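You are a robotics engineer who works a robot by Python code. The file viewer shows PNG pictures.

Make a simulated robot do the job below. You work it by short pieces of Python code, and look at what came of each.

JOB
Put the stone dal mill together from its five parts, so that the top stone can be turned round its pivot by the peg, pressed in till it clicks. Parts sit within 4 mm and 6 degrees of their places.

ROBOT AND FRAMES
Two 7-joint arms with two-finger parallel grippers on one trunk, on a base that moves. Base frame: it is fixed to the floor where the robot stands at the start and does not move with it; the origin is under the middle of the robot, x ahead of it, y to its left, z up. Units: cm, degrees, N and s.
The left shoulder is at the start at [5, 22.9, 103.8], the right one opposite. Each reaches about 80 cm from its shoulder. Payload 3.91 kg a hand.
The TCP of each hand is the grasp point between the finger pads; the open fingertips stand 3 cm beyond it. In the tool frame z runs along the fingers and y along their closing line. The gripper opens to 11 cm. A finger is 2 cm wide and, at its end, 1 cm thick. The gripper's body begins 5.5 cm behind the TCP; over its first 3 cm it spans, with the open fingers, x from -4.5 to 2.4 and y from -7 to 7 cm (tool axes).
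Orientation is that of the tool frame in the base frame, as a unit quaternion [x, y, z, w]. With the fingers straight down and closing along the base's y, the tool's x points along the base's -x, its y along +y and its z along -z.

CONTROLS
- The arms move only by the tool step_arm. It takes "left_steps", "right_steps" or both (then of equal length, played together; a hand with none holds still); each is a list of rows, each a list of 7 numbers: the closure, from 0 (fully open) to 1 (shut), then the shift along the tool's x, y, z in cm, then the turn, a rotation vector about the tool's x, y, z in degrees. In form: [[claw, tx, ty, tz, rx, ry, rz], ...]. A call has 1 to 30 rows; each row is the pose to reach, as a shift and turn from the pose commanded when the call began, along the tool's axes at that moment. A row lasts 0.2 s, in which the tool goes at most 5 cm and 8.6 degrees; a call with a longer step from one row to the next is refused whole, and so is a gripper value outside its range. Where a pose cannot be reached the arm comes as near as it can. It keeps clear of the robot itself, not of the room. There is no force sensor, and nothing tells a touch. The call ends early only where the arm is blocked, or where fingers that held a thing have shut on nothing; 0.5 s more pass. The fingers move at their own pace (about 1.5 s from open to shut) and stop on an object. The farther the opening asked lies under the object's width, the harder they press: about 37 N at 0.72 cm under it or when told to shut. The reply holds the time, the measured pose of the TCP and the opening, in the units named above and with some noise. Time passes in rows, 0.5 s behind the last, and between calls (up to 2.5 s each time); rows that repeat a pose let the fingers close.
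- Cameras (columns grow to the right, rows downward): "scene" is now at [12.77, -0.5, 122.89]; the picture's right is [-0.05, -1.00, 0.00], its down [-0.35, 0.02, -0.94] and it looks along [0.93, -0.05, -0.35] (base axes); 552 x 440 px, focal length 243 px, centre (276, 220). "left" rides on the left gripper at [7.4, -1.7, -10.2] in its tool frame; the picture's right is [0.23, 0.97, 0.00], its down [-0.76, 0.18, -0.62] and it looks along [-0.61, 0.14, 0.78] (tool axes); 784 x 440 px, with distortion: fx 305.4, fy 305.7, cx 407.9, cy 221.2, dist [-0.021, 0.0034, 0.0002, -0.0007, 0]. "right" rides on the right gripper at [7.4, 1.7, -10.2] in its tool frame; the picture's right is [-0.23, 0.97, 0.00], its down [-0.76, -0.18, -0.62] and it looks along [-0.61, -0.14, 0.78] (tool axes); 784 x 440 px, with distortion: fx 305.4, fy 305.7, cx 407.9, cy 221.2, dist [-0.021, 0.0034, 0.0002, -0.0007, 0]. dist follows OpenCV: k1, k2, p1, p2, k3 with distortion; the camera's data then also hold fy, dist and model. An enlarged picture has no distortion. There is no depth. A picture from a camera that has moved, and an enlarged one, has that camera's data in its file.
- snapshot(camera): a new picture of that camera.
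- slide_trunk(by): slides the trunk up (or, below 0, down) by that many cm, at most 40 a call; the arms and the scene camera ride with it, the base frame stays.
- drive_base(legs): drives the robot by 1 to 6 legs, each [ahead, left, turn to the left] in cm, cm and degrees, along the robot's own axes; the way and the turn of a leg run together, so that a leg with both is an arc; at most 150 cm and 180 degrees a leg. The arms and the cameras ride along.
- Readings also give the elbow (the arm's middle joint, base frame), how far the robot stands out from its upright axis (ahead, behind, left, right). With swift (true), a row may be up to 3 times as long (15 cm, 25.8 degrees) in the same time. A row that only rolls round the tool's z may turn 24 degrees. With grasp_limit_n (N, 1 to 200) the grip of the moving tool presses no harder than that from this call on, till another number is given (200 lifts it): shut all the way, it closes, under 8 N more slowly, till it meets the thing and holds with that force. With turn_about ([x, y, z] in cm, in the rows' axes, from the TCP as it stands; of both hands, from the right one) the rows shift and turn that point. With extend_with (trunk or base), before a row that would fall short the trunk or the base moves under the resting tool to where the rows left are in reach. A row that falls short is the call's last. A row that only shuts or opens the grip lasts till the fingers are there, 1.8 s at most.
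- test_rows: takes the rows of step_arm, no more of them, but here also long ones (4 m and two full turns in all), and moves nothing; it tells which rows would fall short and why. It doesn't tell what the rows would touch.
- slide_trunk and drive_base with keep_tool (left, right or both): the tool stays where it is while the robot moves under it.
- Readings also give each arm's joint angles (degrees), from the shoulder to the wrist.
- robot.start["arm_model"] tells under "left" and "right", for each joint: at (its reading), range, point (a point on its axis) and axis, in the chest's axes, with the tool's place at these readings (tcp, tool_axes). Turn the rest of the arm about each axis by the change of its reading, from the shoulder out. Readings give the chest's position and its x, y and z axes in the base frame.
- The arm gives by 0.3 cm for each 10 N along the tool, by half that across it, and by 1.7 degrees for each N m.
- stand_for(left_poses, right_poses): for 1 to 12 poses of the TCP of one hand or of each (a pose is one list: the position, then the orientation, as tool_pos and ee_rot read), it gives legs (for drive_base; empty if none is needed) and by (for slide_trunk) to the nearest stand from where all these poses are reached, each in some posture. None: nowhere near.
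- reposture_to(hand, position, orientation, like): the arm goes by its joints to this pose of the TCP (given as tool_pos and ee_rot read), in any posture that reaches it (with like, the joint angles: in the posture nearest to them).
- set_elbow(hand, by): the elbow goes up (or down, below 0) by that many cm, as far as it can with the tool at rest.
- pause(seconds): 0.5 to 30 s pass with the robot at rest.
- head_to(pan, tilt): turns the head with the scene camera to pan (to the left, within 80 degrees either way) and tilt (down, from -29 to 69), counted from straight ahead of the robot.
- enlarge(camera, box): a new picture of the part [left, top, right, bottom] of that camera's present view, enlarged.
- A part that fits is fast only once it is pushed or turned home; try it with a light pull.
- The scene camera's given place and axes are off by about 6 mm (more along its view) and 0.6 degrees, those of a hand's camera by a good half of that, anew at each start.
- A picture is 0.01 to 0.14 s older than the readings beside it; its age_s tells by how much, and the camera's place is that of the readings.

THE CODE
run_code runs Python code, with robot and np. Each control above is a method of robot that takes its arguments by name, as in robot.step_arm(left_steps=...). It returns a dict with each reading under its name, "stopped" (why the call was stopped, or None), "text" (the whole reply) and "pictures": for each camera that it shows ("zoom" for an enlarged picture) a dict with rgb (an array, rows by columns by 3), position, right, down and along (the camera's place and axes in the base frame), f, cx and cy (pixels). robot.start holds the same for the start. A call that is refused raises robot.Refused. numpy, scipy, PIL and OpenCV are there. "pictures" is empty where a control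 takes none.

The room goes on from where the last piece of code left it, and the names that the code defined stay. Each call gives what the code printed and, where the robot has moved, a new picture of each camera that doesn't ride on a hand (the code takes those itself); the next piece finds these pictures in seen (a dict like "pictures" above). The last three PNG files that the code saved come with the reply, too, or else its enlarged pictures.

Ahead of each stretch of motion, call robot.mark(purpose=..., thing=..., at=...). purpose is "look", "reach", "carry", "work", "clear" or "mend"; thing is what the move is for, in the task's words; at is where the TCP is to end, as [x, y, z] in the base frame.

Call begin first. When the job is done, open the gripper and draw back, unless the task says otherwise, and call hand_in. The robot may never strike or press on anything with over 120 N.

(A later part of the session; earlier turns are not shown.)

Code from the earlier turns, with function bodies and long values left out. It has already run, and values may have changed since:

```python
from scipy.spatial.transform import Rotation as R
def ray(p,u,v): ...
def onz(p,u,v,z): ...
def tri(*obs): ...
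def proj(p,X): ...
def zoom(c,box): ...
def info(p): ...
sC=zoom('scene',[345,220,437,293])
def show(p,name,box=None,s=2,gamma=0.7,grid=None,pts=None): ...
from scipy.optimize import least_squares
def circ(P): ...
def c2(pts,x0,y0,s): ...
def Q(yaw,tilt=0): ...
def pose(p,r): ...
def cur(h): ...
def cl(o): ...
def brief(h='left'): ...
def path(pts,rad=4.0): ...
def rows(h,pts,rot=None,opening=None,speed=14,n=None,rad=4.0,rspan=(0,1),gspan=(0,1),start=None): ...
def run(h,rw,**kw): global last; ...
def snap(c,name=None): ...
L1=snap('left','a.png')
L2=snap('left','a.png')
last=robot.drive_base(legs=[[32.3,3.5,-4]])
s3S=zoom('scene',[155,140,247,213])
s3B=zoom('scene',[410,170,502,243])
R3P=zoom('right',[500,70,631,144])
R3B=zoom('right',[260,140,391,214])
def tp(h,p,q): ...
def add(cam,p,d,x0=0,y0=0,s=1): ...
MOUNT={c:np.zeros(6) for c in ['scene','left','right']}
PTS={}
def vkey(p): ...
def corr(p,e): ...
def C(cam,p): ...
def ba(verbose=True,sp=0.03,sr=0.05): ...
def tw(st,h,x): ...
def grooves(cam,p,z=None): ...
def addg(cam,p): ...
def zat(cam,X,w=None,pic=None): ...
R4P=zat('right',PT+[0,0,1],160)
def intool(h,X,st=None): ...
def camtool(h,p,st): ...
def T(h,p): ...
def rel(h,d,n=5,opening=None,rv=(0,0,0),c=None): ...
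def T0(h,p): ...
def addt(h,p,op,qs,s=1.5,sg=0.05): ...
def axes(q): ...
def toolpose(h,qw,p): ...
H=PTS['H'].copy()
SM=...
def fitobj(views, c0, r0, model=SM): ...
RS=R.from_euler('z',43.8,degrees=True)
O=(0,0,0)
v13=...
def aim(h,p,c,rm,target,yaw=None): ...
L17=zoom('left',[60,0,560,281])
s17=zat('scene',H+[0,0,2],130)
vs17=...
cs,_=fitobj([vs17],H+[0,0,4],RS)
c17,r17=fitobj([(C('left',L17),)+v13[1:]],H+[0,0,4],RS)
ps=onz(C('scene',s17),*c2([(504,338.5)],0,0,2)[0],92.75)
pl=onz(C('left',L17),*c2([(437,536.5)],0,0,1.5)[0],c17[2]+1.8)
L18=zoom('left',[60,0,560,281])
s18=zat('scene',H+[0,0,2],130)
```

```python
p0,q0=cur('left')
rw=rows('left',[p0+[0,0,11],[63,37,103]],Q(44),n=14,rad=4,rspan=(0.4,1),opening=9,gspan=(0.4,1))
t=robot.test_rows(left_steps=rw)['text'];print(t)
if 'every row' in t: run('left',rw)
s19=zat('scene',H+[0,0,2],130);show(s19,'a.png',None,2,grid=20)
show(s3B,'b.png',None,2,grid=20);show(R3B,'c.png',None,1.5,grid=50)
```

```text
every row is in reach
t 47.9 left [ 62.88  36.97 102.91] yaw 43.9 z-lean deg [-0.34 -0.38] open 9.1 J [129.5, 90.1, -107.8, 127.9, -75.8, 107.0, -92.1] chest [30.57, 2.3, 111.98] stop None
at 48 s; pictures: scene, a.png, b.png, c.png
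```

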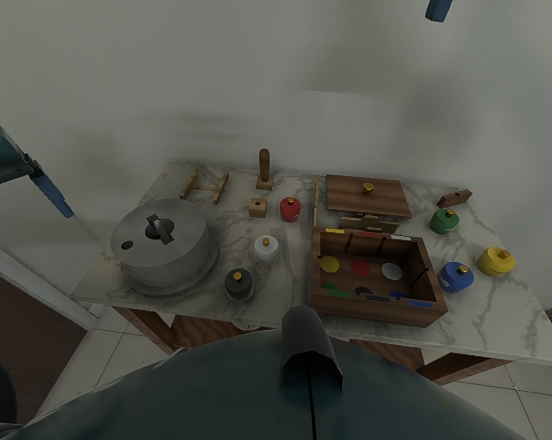

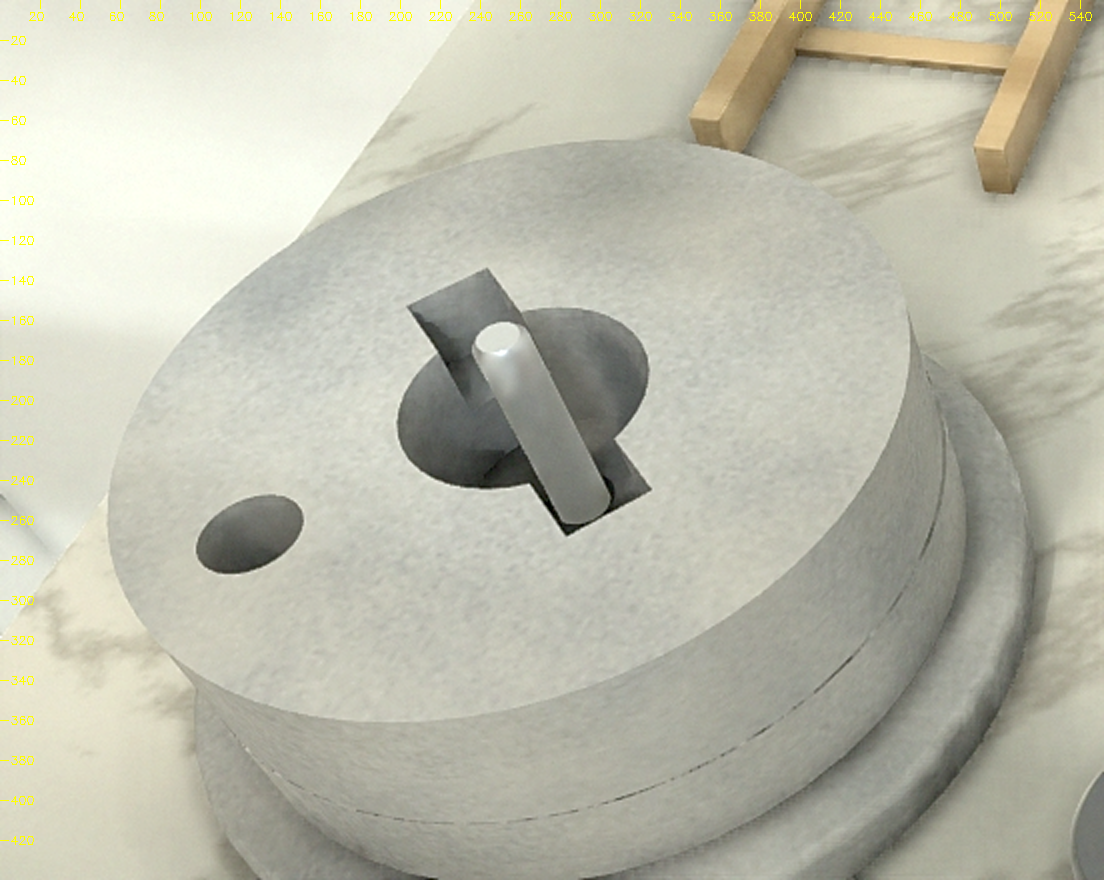

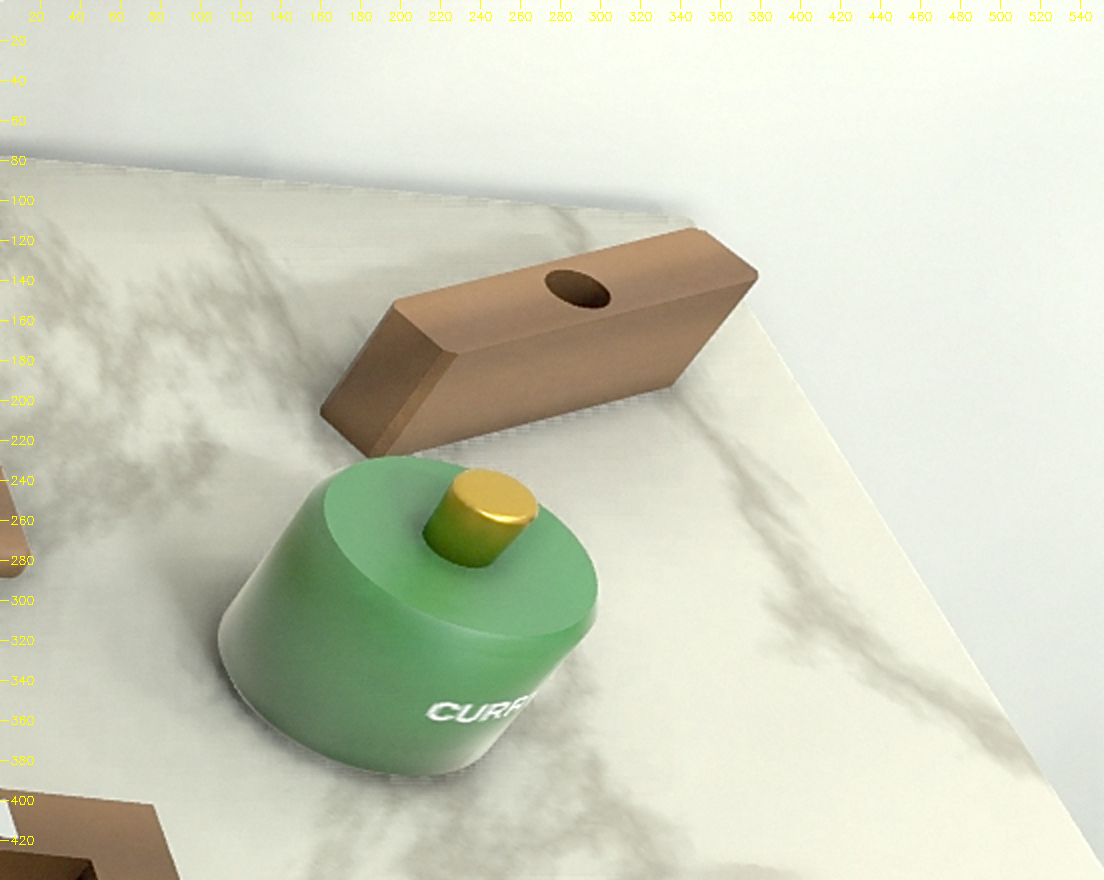

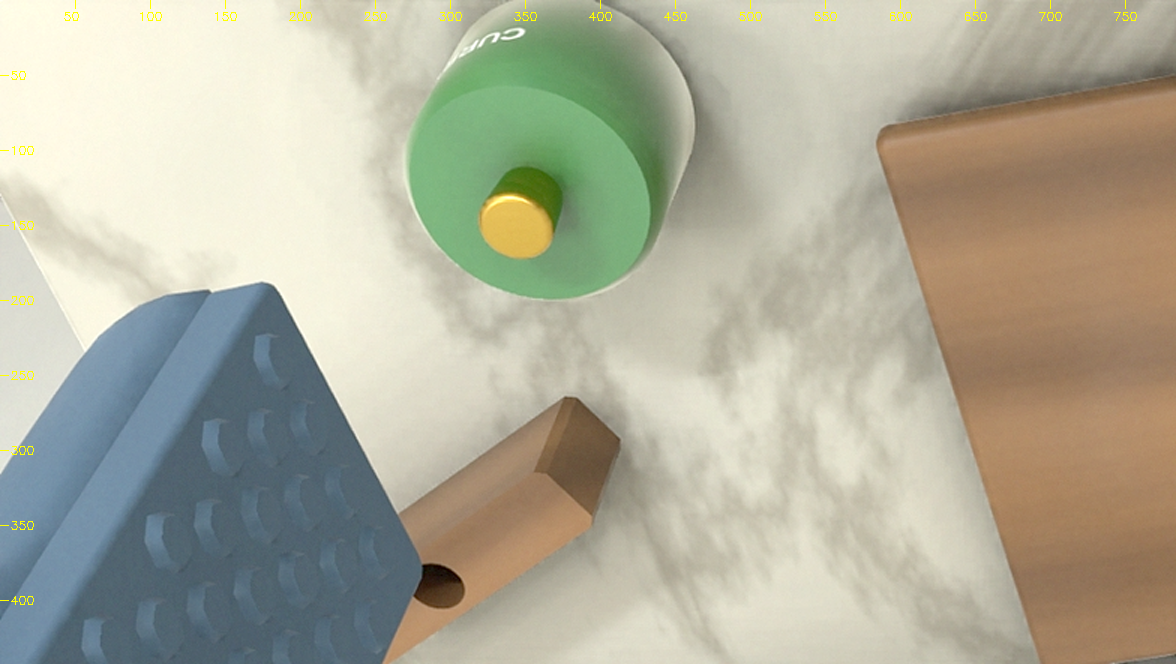

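```python
add('scene',s3B,dict(BH=(577.5,289.5),GK=(495,496)),0,0,2)
add('scene',sC,dict(BH=(447,202),GK=(225,366)),150,100,5)
add('right',R3B,dict(BH=(438.5,586),GK=(516.5,226)),0,0,1.5)
addt('right',R3B,11.0,{(1,-1):(273,282),(-1,-1):(424,571)})
addt('right',R3P,11.0,{(1,1):(256,456)})
addt('right',R4P,11.0,{(1,1):(122,320),(-1,1):(117,605)})
ba(verbose=False,sp=0.05,sr=0.08)
BH=PTS['BH'];q=C('scene',s3B)
B=np.array([onz(q,*a,BH[2]) for a in c2([(391,301),(698,225),(763,277),(446,355)],0,0,2)]);print(B,B.mean(0),np.linalg.norm(B-np.roll(B,1,0),axis=1))
a=B[1]+B[2]-B[0]-B[3];byaw=np.degrees(np.arctan2(a[1],a[0]));print(byaw)
q=C('scene',s19)
S=np.array([onz(q,*a,90.95) for a in c2([(407,306),(487,268),(651,489),(567,536),(249.5,534.5)],0,0,2)]);print(S,S[:4].mean(0),onz(q,*c2([(497,337)],0,0,2)[0],92.75))
a=S[0]+S[1]-S[2]-S[3];print(np.degrees(np.arctan2(a[1],a[0])))
# notch depth
q=C('scene',s3S);J=onz(q,*c2([(540,299)],0,0,2)[0],88.01);print([(d,proj(q,J-[0,0,d])[0]*2) for d in (1.8,2,2.2,2.4,2.6)],'obs (560,378)')
rw=rows('right',[[BH[0]-1,BH[1]+1,100],[BH[0],BH[1],91]],Q(byaw),opening=4.2,n=20,rad=6,rspan=(0,0.85))
print(robot.test_rows(right_steps=rw)['text']);tp('right',[BH[0],BH[1],86],Q(byaw))
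```

```text
{'scene': array([-0.15,  0.2 ,  0.  ,  0.56,  0.68, -0.62]), 'left': array([ 0.03, -0.17,  0.19, -0.09,  0.06,  0.04]), 'right': array([ 0.07,  0.26,  0.48, -0.31,  0.  , -0.3 ])} cost 34.27493741894354
{'BH': [90.11, -44.81, 85.27], 'FLt': [87.42, 8.63, 85.01], 'FRt': [87.01, 4.67, 85.01], 'GK': [81.29, -37.61, 87.59], 'H': [71.57, 24.44, 86.98], 'NLb': [83.47, 9.05, 82.05], 'NLt': [83.45, 9.05, 85.03], 'NRb': [83.04, 5.09, 82.05], 'NRt': [83.03, 5.09, 85.02], 'PH': [89.76, 26.3, 88.04], 'PT': [85.24, 6.88, 90.78], 'S1': [96.42, 25.69, 88.05], 'S2': [97.75, 24.29, 88.05], 'S3': [91.41, 18.24, 88.08], 'S4': [90.08, 19.63, 88.06]}
[[ 89.58 -40.54  85.27]
 [ 92.4  -48.61  85.27]
 [ 90.67 -49.13  85.27]
 [ 87.89 -40.94  85.27]] [ 90.13 -44.81  85.27] [1.75 8.55 1.8  8.65]
-71.01705211440616
[[74.1  28.08 90.95]
 [75.39 26.67 90.95]
 [68.89 20.82 90.95]
 [67.59 22.21 90.95]
 [67.44 28.9  90.95]] [71.49 24.45 90.95] [71.6  24.48 92.75]
42.0143243528169
[(1.8, array([556.38, 365.07])), (2, array([558.21, 372.3 ])), (2.2, array([560.03, 379.5 ])), (2.4, array([561.84, 386.67])), (2.6, array([563.65, 393.81]))] obs (560,378)
every row is in reach
right [np.float64(90.10806508556053), np.float64(-44.80567409896395), 86] right hand would fall short: row 1 (row 1: the arm is stretched; short by 0.4 cm and 0.0 degrees; the last pose is in reach with the trunk moved by -5.0 cm; with extend_with the robot looks for a place from which the rows are in reach) | legs: [[-7.5, -30.0, 0.0], [0.0, 0.0, 60.0]] by: 0.0
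at 48 s; pictures: scene
```

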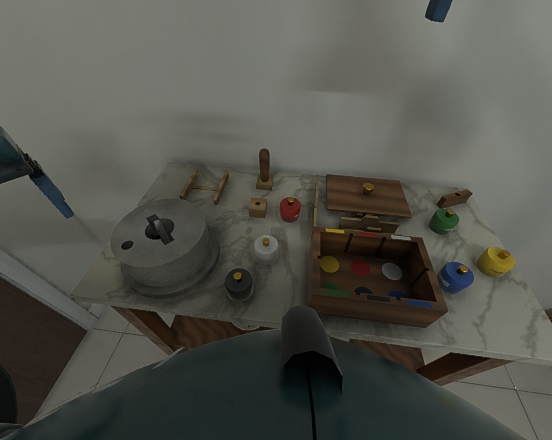

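```python
QB=Q(byaw,10);GB=np.array([BH[0],BH[1],84.25])-2*QB.apply([0,0,1]);print(GB)
tp('right',GB,QB)
rw=rows('right',[GB+[-1,1,14],GB+[0,0,4.5]],QB,opening=4.2,n=20,rad=6,rspan=(0,0.85))
t=robot.test_rows(right_steps=rw)['text'];print(t)
robot.mark(purpose='reach',thing='wooden bridge',at=[float(x) for x in GB])
if 'every row' in t: run('right',rw)
stR20=last;R20=zoom('right',[240,20,600,222]);s20=zat('scene',BH+[0,0,1])
show(R20,'a.png',None,1.5,grid=50,pts=proj(C('right',R20),list(B)+[BH]));show(s20,'b.png',None,2,grid=20)
```

```text
[ 90.   -44.48  86.22]
right [ 90.   -44.48  86.22] every row is in reach | legs: [[-7.5, -22.5, 0.0], [0.0, 0.0, 60.0]] by: 0.0
every row is in reach
t 52.2 right [ 89.99 -44.5   90.65] yaw -71.1 z-lean deg [ 3.   -9.16] open 4.2 J [98.6, 33.0, -123.3, 39.3, -72.2, 75.0, -109.5] chest [30.49, 2.23, 111.81] stop None
at 52 s; pictures: scene, a.png, b.png
```

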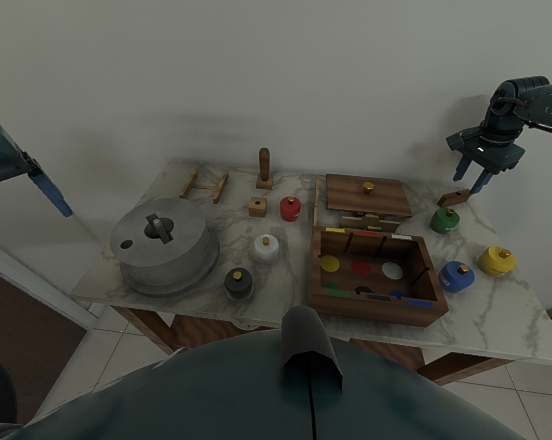

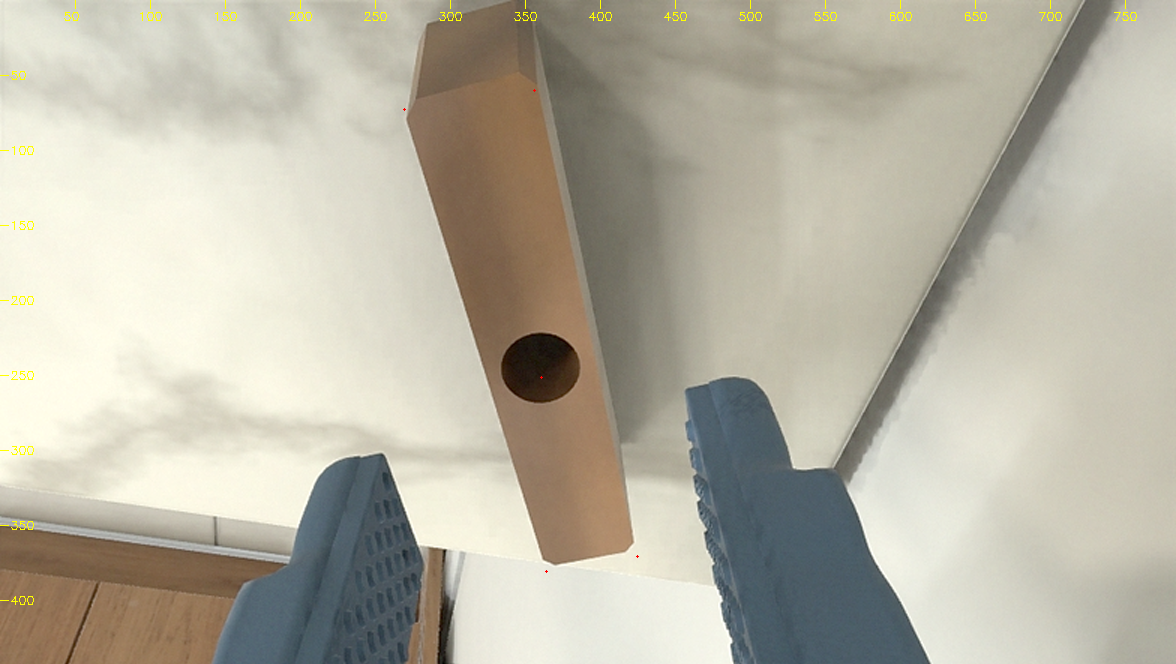

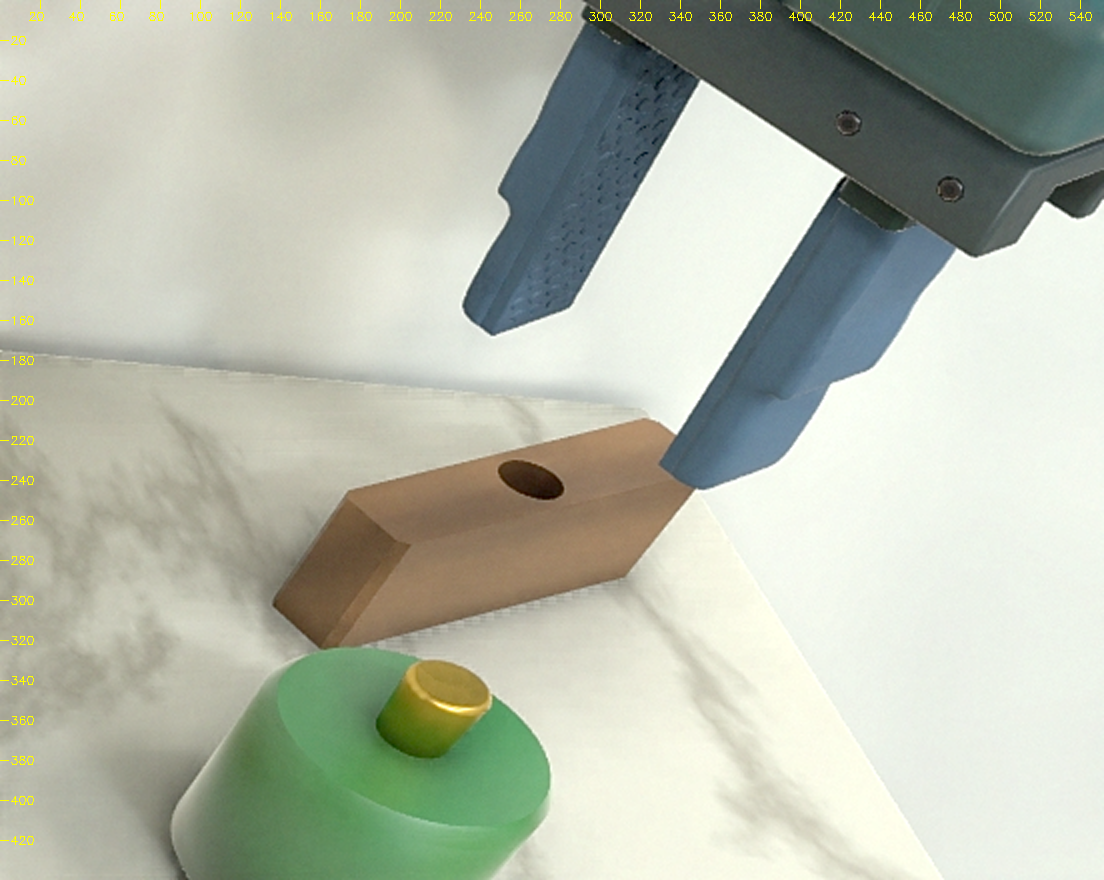

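```python
add('right',R20,dict(BH=(540.5,368.5)),0,0,1.5)
add('scene',s20,dict(BH=(531,480),GK=(448,685)),0,0,2)
addt('right',R20,4.2,{(1,-1):(383,453),(-1,-1):(423,568),(1,1):(685,389)})
ba(verbose=False,sp=0.05,sr=0.08)
BH=PTS['BH'];q=C('right',R20)
oc=c2([(406,119),(416,98),(519,71),(537,83),(634,542),(627,551),(555,565),(542,560)],0,0,1.5)
B=np.array([onz(q,*a,BH[2]) for a in oc]);a=B[4]+B[7]-B[0]-B[3];byaw=np.degrees(np.arctan2(a[1],a[0]))
RB=R.from_euler('z',byaw,degrees=True);print(B.mean(0),byaw);print(RB.inv().apply(B-B.mean(0)))
print(circ([onz(q,*a,BH[2]) for a in c2([(501,368),(580,367),(540,333),(540,403)],0,0,1.5)]))
tp_,tq=toolpose('right',q,R20);print(tp_,(RB.inv()*tq).as_matrix())
```

```text
{'scene': array([-0.13,  0.22,  0.03,  0.57,  0.64, -0.6 ]), 'left': array([ 0.03, -0.18,  0.22, -0.11,  0.07,  0.04]), 'right': array([ 0.06,  0.26,  0.51, -0.29,  0.04, -0.28])} cost 36.399388359738296
{'BH': [90.09, -44.74, 85.22], 'FLt': [87.41, 8.65, 85.0], 'FRt': [87.0, 4.69, 84.99], 'GK': [81.29, -37.56, 87.54], 'H': [71.56, 24.46, 86.97], 'NLb': [83.46, 9.08, 82.04], 'NLt': [83.45, 9.08, 85.01], 'NRb': [83.03, 5.12, 82.03], 'NRt': [83.03, 5.12, 85.01], 'PH': [89.75, 26.32, 88.03], 'PT': [85.23, 6.9, 90.76], 'S1': [96.41, 25.71, 88.04], 'S2': [97.74, 24.31, 88.04], 'S3': [91.4, 18.26, 88.06], 'S4': [90.08, 19.65, 88.04]}
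[ 90.09 -44.73  85.22] -71.1532101614234
[[-4.12 -0.91  0.  ]
 [-4.33 -0.7   0.  ]
 [-4.33  0.7   0.  ]
 [-4.14  0.9   0.  ]
 [ 4.12  0.91  0.  ]
 [ 4.32  0.74  0.  ]
 [ 4.33 -0.7   0.  ]
 [ 4.14 -0.92  0.  ]]
(array([ 90.09, -44.75]), np.float64(0.65), np.float64(0.0))
[ 89.96 -44.48  90.86] [[-0.99 -0.    0.17]
 [-0.    1.   -0.  ]
 [-0.17 -0.   -0.99]]
at 52 s; pictures: none, as the robot has not moved
```

```python
GB=np.array([BH[0],BH[1],84.25])-2*QB.apply([0,0,1])
run('right',rel('right',GB-tp_,n=5,opening=3.0))
R21=zoom('right',[240,60,600,262]);stR21=last
show(R21,'a.png',None,1.5,grid=50,pts=proj(C('right',R21),list(B)+[BH]))
tp_,tq=toolpose('right',C('right',R21),R21);print(tp_,GB,tq.inv().apply(GB-tp_))
```

```text
t 53.7 right [ 90.12 -44.33  86.08] yaw -71.1 z-lean deg [ 3.   -9.16] open 3.07 J [93.1, 31.9, -122.7, 37.1, -72.4, 70.7, -109.5] chest [30.48, 2.23, 111.81] stop None
[ 89.94 -44.25  86.08] [ 89.98 -44.41  86.22] [-0.19 -0.02 -0.11]
at 54 s; pictures: scene, a.png
```

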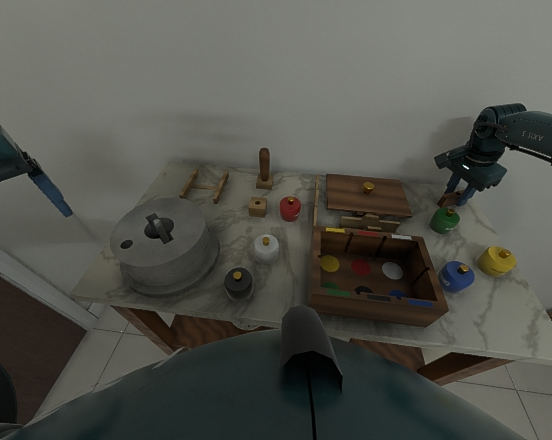

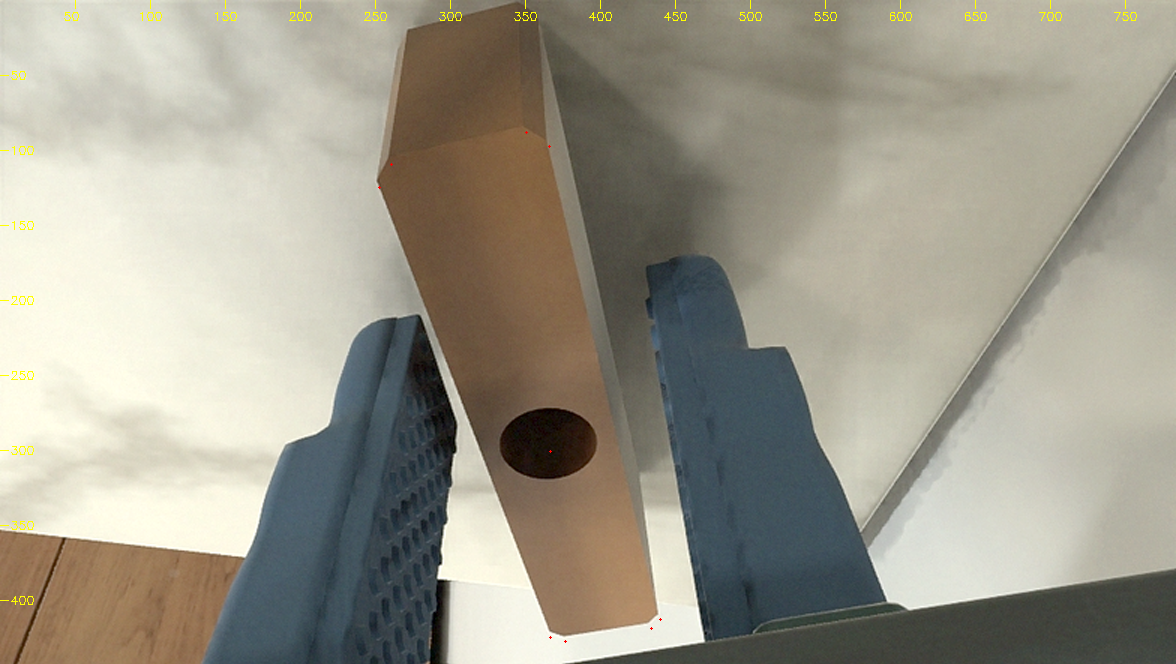

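```python
run('right',[[1,0,0,0,0,0,0]])
R22=zoom('right',[240,60,600,262]);stR22=last
robot.mark(purpose='carry',thing='wooden bridge',at=[71.8,24.7,93.0])
p0,q0=cur('right')
rw=rows('right',[p0+[-0.5,0,16],[69.8,3.6,103]],Q(-138,10),n=22,rad=9,rspan=(0.12,1))
t=robot.test_rows(right_steps=rw)['text'];print(t)
if 'every row' in t and 1.4<last['right_opening']<2.1: run('right',rw)
R23=zoom('right',[240,60,600,262]);stR23=last;R23w=snap('right','c.png')
show(R22,'a.png',None,1.5,grid=50);show(R23,'b.png',None,1.5,grid=50)
print(last['text'])
```

```text
t 54.2 right [ 90.11 -44.33  86.08] yaw -71.1 z-lean deg [ 3.   -9.16] open 1.7 J [93.1, 31.9, -122.7, 37.2, -72.4, 70.7, -109.4] chest [30.49, 2.23, 111.81] stop None
every row is in reach
t 58.9 right [ 69.62   3.54 102.79] yaw -138.1 z-lean deg [-7.23 -6.68] open 1.7 J [123.3, 0.3, -111.6, 85.5, -49.3, 83.7, 27.0] chest [30.49, 2.23, 111.84] stop None
t: 58.9
left_tool_pos: [62.89, 36.96, 102.9]
left_ee_rot: [-0.374, 0.927, -0.002, -0.004]
left_opening: 9.1
left_joint angles: [129.7, 89.9, -107.6, 127.8, -75.5, 107.3, -92.0]
left_elbow: [41.0, 55.36, 112.3]
right_tool_pos: [69.62, 3.54, 102.79]
right_ee_rot: [0.93, 0.356, -0.08, 0.032]
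right_opening: 1.7
right_joint angles: [123.3, 0.3, -111.6, 85.5, -49.3, 83.7, 27.0]
right_elbow: [60.4, -20.99, 128.27]
right joints allow a turn about the tool's z of: [170.0, -210.0]
trunk travel left (down, up): [-33.8, 16.5]
robot x, y, heading: [30.48, 2.44, -4.5]
stands out: [49.1, 29.5, 60.1, 29.5]
chest position: [30.49, 2.23, 111.84]
chest axes: [[0.9976, -0.0698, -0.0001], [0.0698, 0.9976, -0.0001], [0.0001, 0.0001, 1.0]]
head pan, tilt: [4.9, 47.9]
at 59 s; pictures: scene, c.png, a.png, b.png
```

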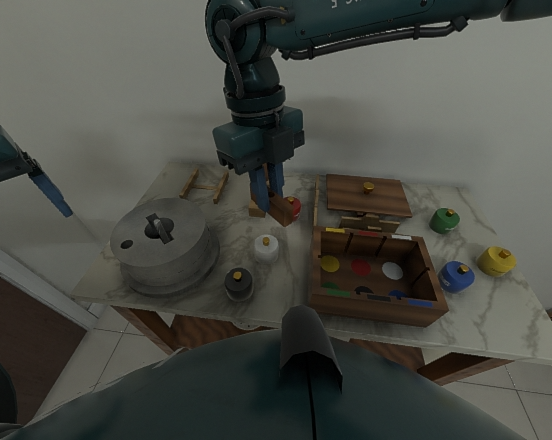

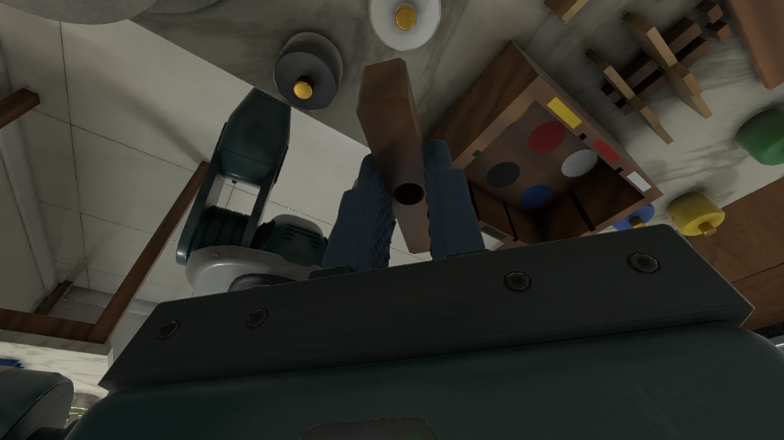

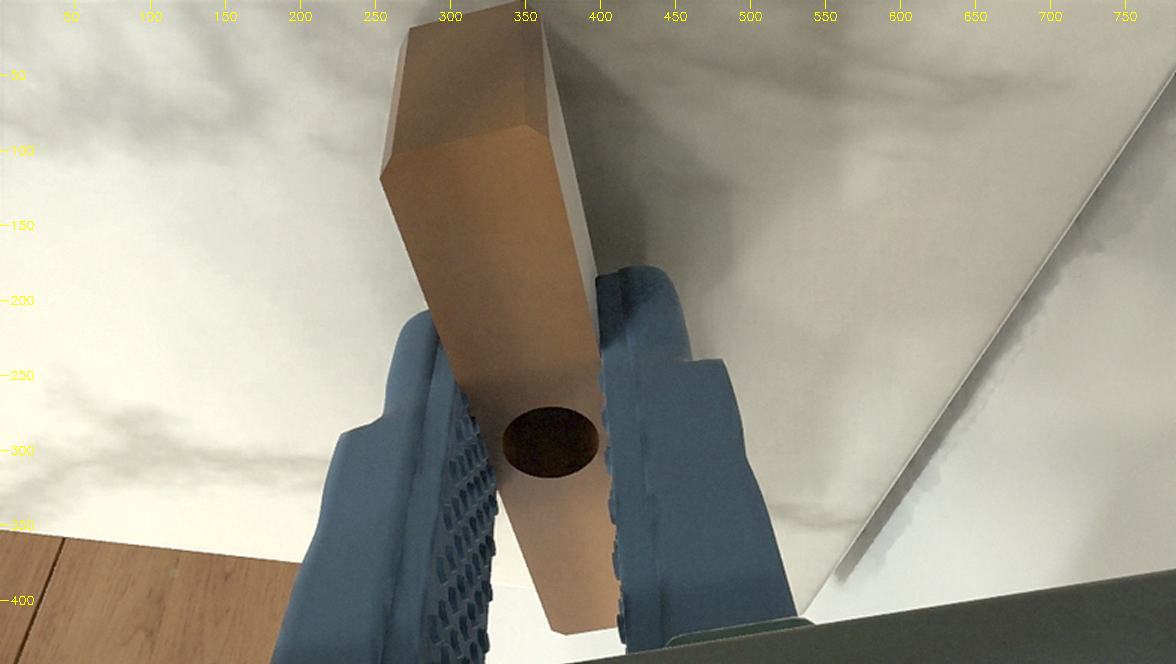

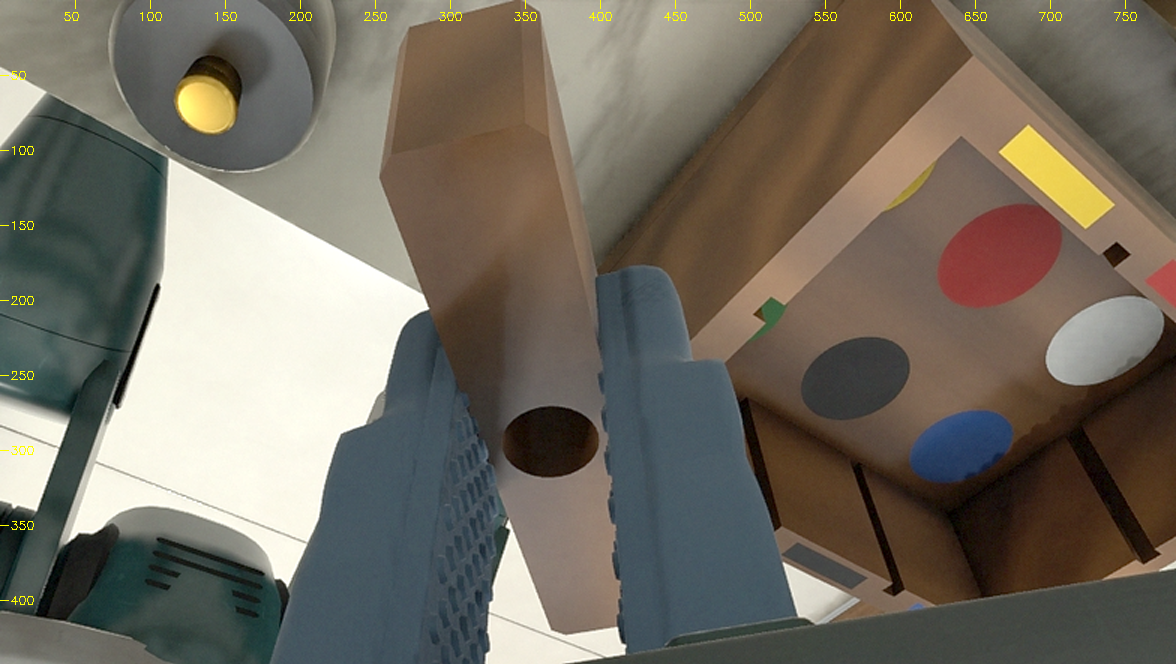

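```python
leg=onz(C('left',L1),583,168,0);print('rear table leg',leg,onz(C('left',L2),575,158,0),'door',onz(C('left',L1),345,211,0),onz(C('left',L1),441,246,0))
s23=zat('scene',cur('right')[0]+[0,0,-2])
if leg[0]<-10:
    last=robot.drive_base(legs=[[0.2,21,0]]);brief('right')
stR24=last;R24=snap('right','a.png');s24=zat('scene',H+[0,0,4],140);show(s24,'b.png',None,2,grid=20,pts=proj(C('scene',s24),list(S)+[H+[0,0,5.8]]))
```

```text
rear table leg [-36.51  40.91   0.  ] [-36.7   40.89   0.  ] door [53.24 96.13  0.  ] [  2.5  101.85   0.  ]
t 61.4 right [ 71.28  24.32 102.72] yaw -138.0 z-lean deg [-7.22 -6.68] open 1.7 J [123.3, 0.3, -111.6, 85.6, -49.3, 83.7, 27.0] chest [32.24, 22.94, 111.67] stop None
at 61 s; pictures: scene, a.png, b.png
```

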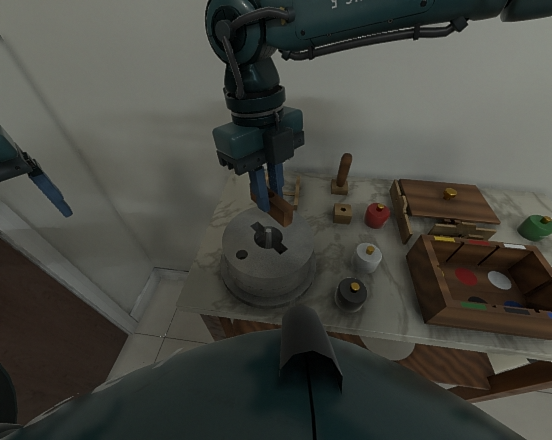

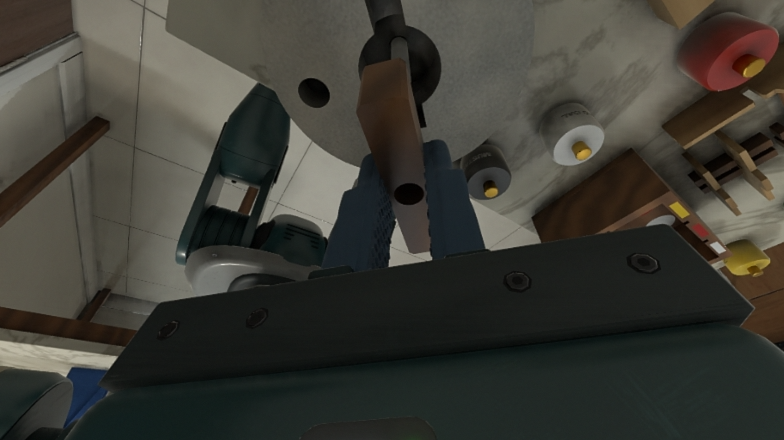

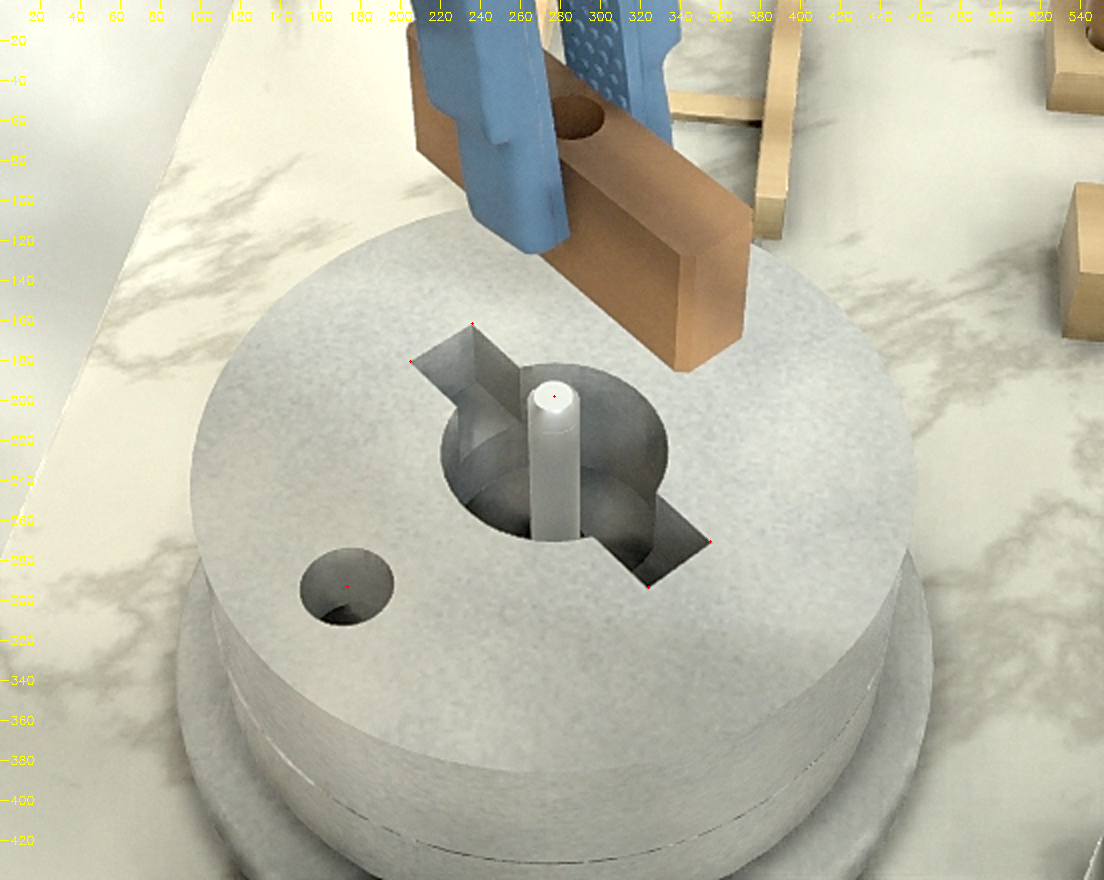

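```python
R24a=zoom('right',[260,0,520,146]);R24b=zoom('right',[240,60,600,262])
show(R24a,'a.png',None,1.5,grid=50,pts=proj(C('right',R24a),list(S)+[H+[0,0,5.8]]))
BM={}
for n,(x,y) in dict(A1=(4.13,.91),A2=(4.33,.7),A3=(4.33,-.7),A4=(4.13,-.91),B1=(-4.13,.91),B2=(-4.33,.7),B3=(-4.33,-.7),B4=(-4.13,-.91),O=(0,0)).items():
    BM[n]=(x,y,0);BM[n+'b']=(x,y,-3.2)
vb=(1.5,dict(A1=(380,178),A2=(391,152),A3=(527,124),A4=(549,140),A2b=(409,28),B1=(553,630),B2=(567,634)),[(O,0.65,[(503,442),(599,441),(551,406),(551,477)])])
R42=R.from_euler('z',42,degrees=True)
print('on table');fitobj([(C('right',R22),)+vb],BH,R.from_euler('z',109,degrees=True),BM)
vs=(C('scene',s24),2,dict(B1=(680,255),B2=(697,255),B3=(752,222),B4=(750,208),B1b=(676,371),B2b=(692,371),B3b=(744,337),A1b=(417,150),A1=(407,30),O=(576,117)),[])
fitobj([(C('right',R24b),)+vb],H+[0,0,15],R42,BM);fitobj([vs],H+[0,0,15],R42,BM)
cb,rb=fitobj([(C('right',R24b),)+vb,vs],H+[0,0,15],R42,BM)
```

```text
on table
centre [ 90.09 -44.7   85.12] yaw 109.0 up lean [0.27 0.05] rms 0.011 max 0.03
centre [ 71.03  24.02 101.87] yaw 42.0 up lean [0.07 0.18] rms 0.011 max 0.03
centre [ 71.08  23.99 101.69] yaw 41.6 up lean [-0.13  0.51] rms 0.023 max 0.05
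centre [ 70.98  24.   101.8 ] yaw 41.8 up lean [0.1  0.39] rms 0.022 max 0.06
at 61 s; pictures: a.png
```

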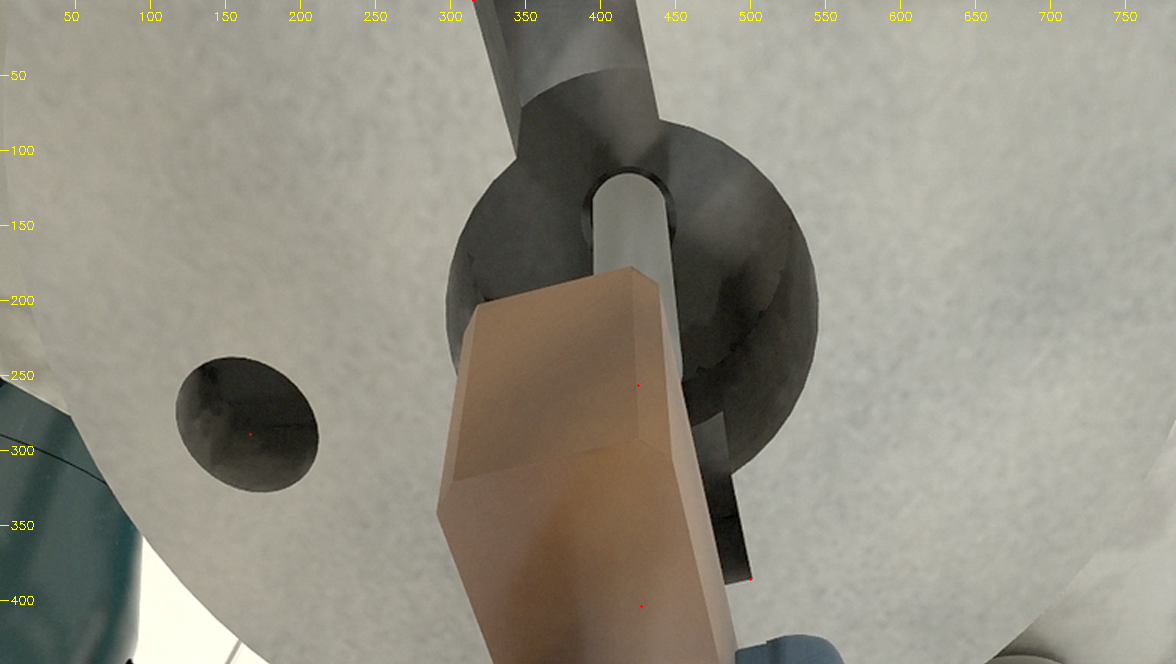

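```python
q=C('scene',s24)
vst=(q,2,dict(S1=(410,361),S2=(472,324),S3=(711,542),S4=(648,588),J3=(657,491),J4=(594,537),PH=(347,586.5)),[])
vsr=(C('right',R24a),1.5,dict(J1=(517,158),J2=(659,119),S3=(752,579),J3=(731,474),PH=(247.5,424.5)),[(O,2.7,[(446,305),(818,305)])])
vs19=(C('scene',s19),2,dict(S1=(407,306),S2=(487,268),S3=(651,489),S4=(567,536),PH=(249.5,534.5)),[])
cS,rS=fitobj([vst,vsr,vs19],H+[0,0,4],R42)
PIN=tri((q,*c2([(553,396)],0,0,2)[0]),(C('scene',s19),*c2([(497,337)],0,0,2)[0]));print(PIN,onz(q,*c2([(553,396)],0,0,2)[0],92.77))
run('right',rel('right',np.array([71.56,24.48,96.5])-cb,n=7))
stR25=last;R25=zoom('right',[240,60,600,262]);R25w=zoom('right',[200,10,560,212]);s25=zat('scene',H+[0,0,6])
show(R25w,'a.png',None,1.5,grid=50,pts=proj(C('right',R25w),list(S)+[H+[0,0,5.8]]));show(s25,'b.png',None,2,grid=20,pts=proj(C('scene',s25),list(S)+[H+[0,0,5.8]]))
```

```text
centre [71.52 24.46 90.9 ] yaw 42.0 up lean [-0.29  0.23] rms 0.018 max 0.05
(array([71.56, 24.47, 92.76]), [0.01, 0.01]) [71.54 24.47 92.77]
t 63.3 right [71.76 24.93 97.43] yaw -138.1 z-lean deg [-7.23 -6.68] open 1.7 J [118.1, -1.6, -114.9, 85.8, -53.2, 78.4, 28.0] chest [32.11, 23.15, 111.86] stop None
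at 63 s; pictures: scene, a.png, b.png
```

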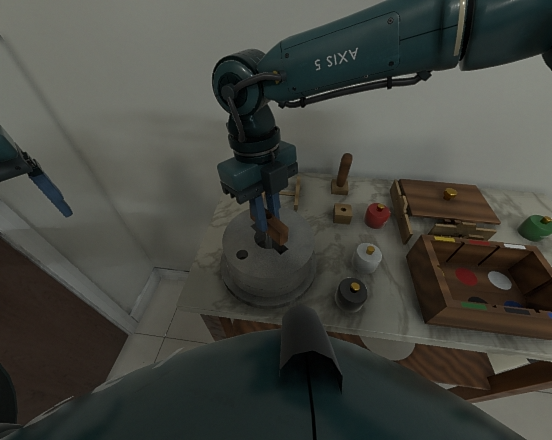

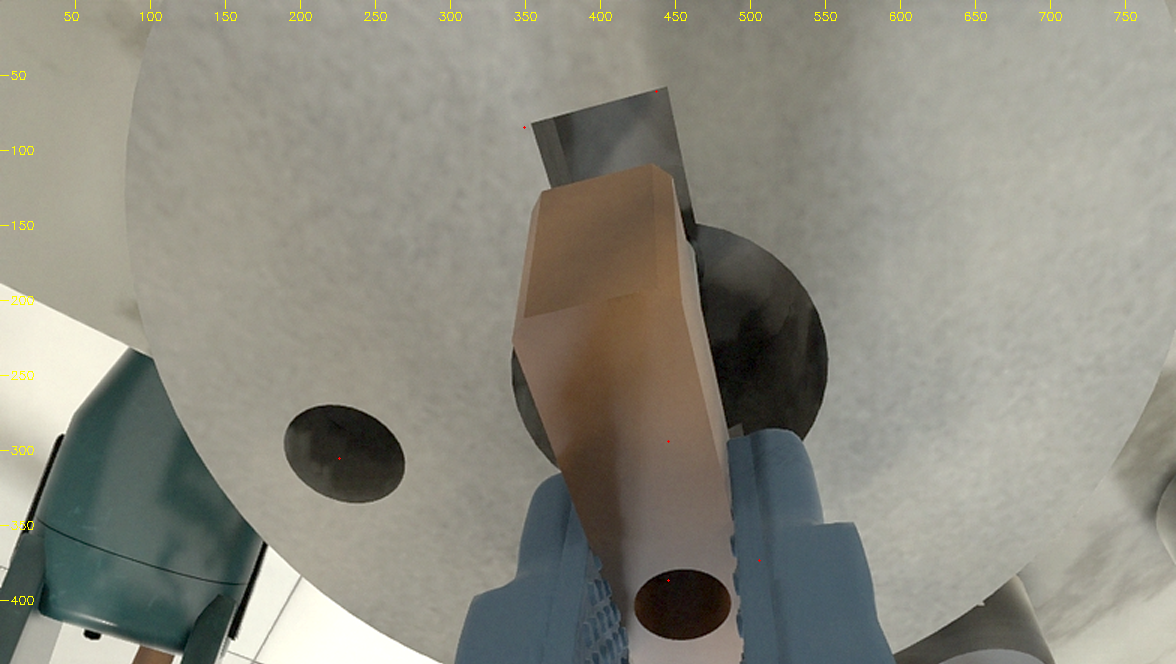

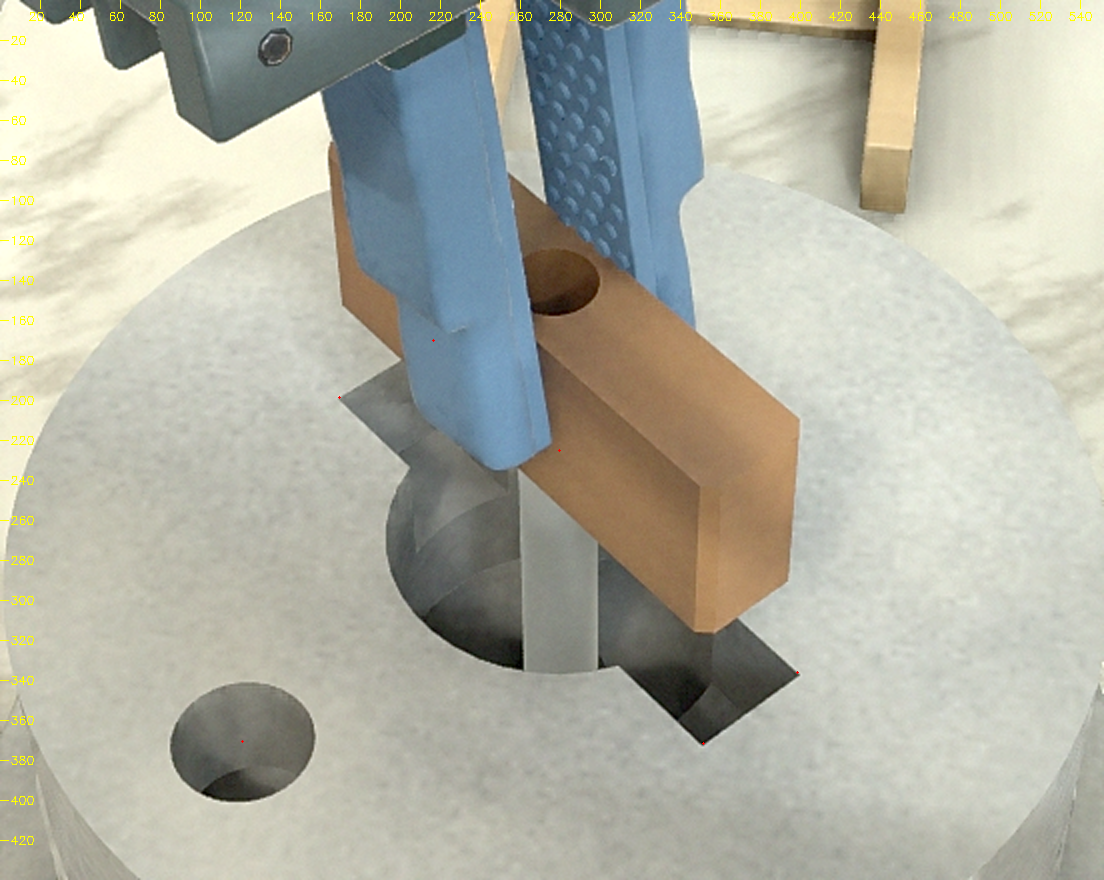

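```python
def resid(q,s,pts,cs,c,Rm,model):
    res=[]
    for k,uv in pts.items():
        o,d=ray(q,*c2([uv],0,0,s)[0]);res+=list(np.cross(c+Rm.apply(model[k])-o,d))
    for cc,rr,uvs in cs:
        for uv in c2(uvs,0,0,s):
            o,d=ray(q,*uv);o=Rm.inv().apply(o-c)-cc;d=Rm.inv().apply(d);P=o-d*o[2]/d[2];res.append(np.hypot(*P[:2])-rr)
    return res
cS=np.array([71.49,24.46,90.96]);rS=R42
def joint(items,c0,r0,model):
    # items: (cam, pic, 'S' or 'B', scale, pts, circles)
    cams=sorted({i[0] for i in items})
    def f(x):
        Rm=R.from_rotvec(x[3:6],degrees=True)*r0;V=x[6:].reshape(-1,6);res=[]
        for cam,p,w,s,pts,cs in items:
            q=corr(p,MOUNT[cam]+V[cams.index(cam)])
            res+=resid(q,s,pts,cs,cS,rS,SM) if w=='S' else resid(q,s,pts,cs,x[:3],Rm,model)
        return np.r_[np.array(res)/0.02,(V/np.array([.1]*3+[.15]*3)).ravel()]
    s=least_squares(f,np.r_[c0,np.zeros(3+6*len(cams))]);Rm=R.from_rotvec(s.x[3:6],degrees=True)*r0;a=Rm.apply([1,0,0])
    print('centre',s.x[:3],'yaw %.2f'%np.degrees(np.arctan2(a[1],a[0])),'lean',np.degrees(Rm.apply([0,0,1])[:2]),'rms %.2f max %.1f'%(np.sqrt(np.mean(s.fun**2)),np.abs(s.fun).max()),s.x[6:])
    return s.x[:3],Rm
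it=[('right',R25,'B')+vb,
('right',R25w,'S',1.5,dict(S1=(531,123),S2=(667,86),J2=(696,223)),[(O,2.7,[(828,365),(511,375)]),((0,6,0),1.05,[(284,443),(405,463),(333,404),(358,503)])]),
('scene',s25,'S',2,dict(S1=(339,398),S3=(799,674),S4=(703,745),J4=(619,666),J1=(409,464),PH=(243,742)),[]),
('scene',s25,'B',2,dict(B1=(700,488),B3=(799,438),B4=(800,420),B1b=(695,631),B2b=(715,632),B3b=(788,580),A1b=(343,305),O=(556,282)),[])]
cb,rb=joint(it,H+[0,0,9.5],R42,BM)
joint(it[:2],H+[0,0,9.5],R42,BM);joint(it[2:],H+[0,0,9.5],R42,BM);
```

```text
centre [71.5  24.49 96.54] yaw 41.84 lean [-0.14  0.28] rms 0.66 max 1.9 [-0.14 -0.01  0.04 -0.09 -0.02  0.07  0.03 -0.06 -0.05 -0.03 -0.06  0.02]
centre [71.47 24.45 96.48] yaw 42.00 lean [0.12 0.13] rms 0.54 max 1.3 [-0.13 -0.    0.08 -0.   -0.04 -0.04]
centre [71.8  24.5  96.18] yaw 41.83 lean [-0.2  0.2] rms 0.45 max 1.7 [-0.02 -0.05  0.08 -0.02  0.01  0.02]
at 63 s; pictures: none, as the robot has not moved
```

```python
def tz(h):
    p=snap(h);return (toolpose(h,C(h,p),p)[0]+cur(h)[0])/2
z0=tz('right');print(z0)
tot=0
for d in ([0.04,0,-1.3],[-0.02,0,-1.8]):
    run('right',rel('right',d,n=4));tot+=d[2]
    lag=tz('right')-z0-[0,0,tot];print('lag',lag)
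    if lag[2]>0.35: break
stR26=last;R26=zoom('right',[240,60,600,262]);s26=zat('scene',H+[0,0,5])
show(R26,'a.png',None,1.5,grid=50);show(s26,'b.png',None,2,grid=20,pts=proj(C('scene',s26),list(S)+[H+[0,0,5.8]]))
```

```text
[71.84 24.81 97.46]
t 64.3 right [71.83 24.86 96.15] yaw -138.0 z-lean deg [-7.22 -6.68] open 1.7 J [116.9, -1.9, -115.7, 86.0, -54.2, 77.1, 28.3] chest [32.12, 23.16, 111.86] stop None
lag [-0.05  0.07  0.02]
t 65.4 right [71.79 24.76 94.8 ] yaw -138.1 z-lean deg [-6.67 -6.22] open 1.7 J [115.7, -2.0, -116.6, 86.6, -55.6, 75.1, 28.9] chest [32.06, 23.04, 111.76] stop None
lag [-0.05 -0.    0.48]
at 65 s; pictures: scene, a.png, b.png
```

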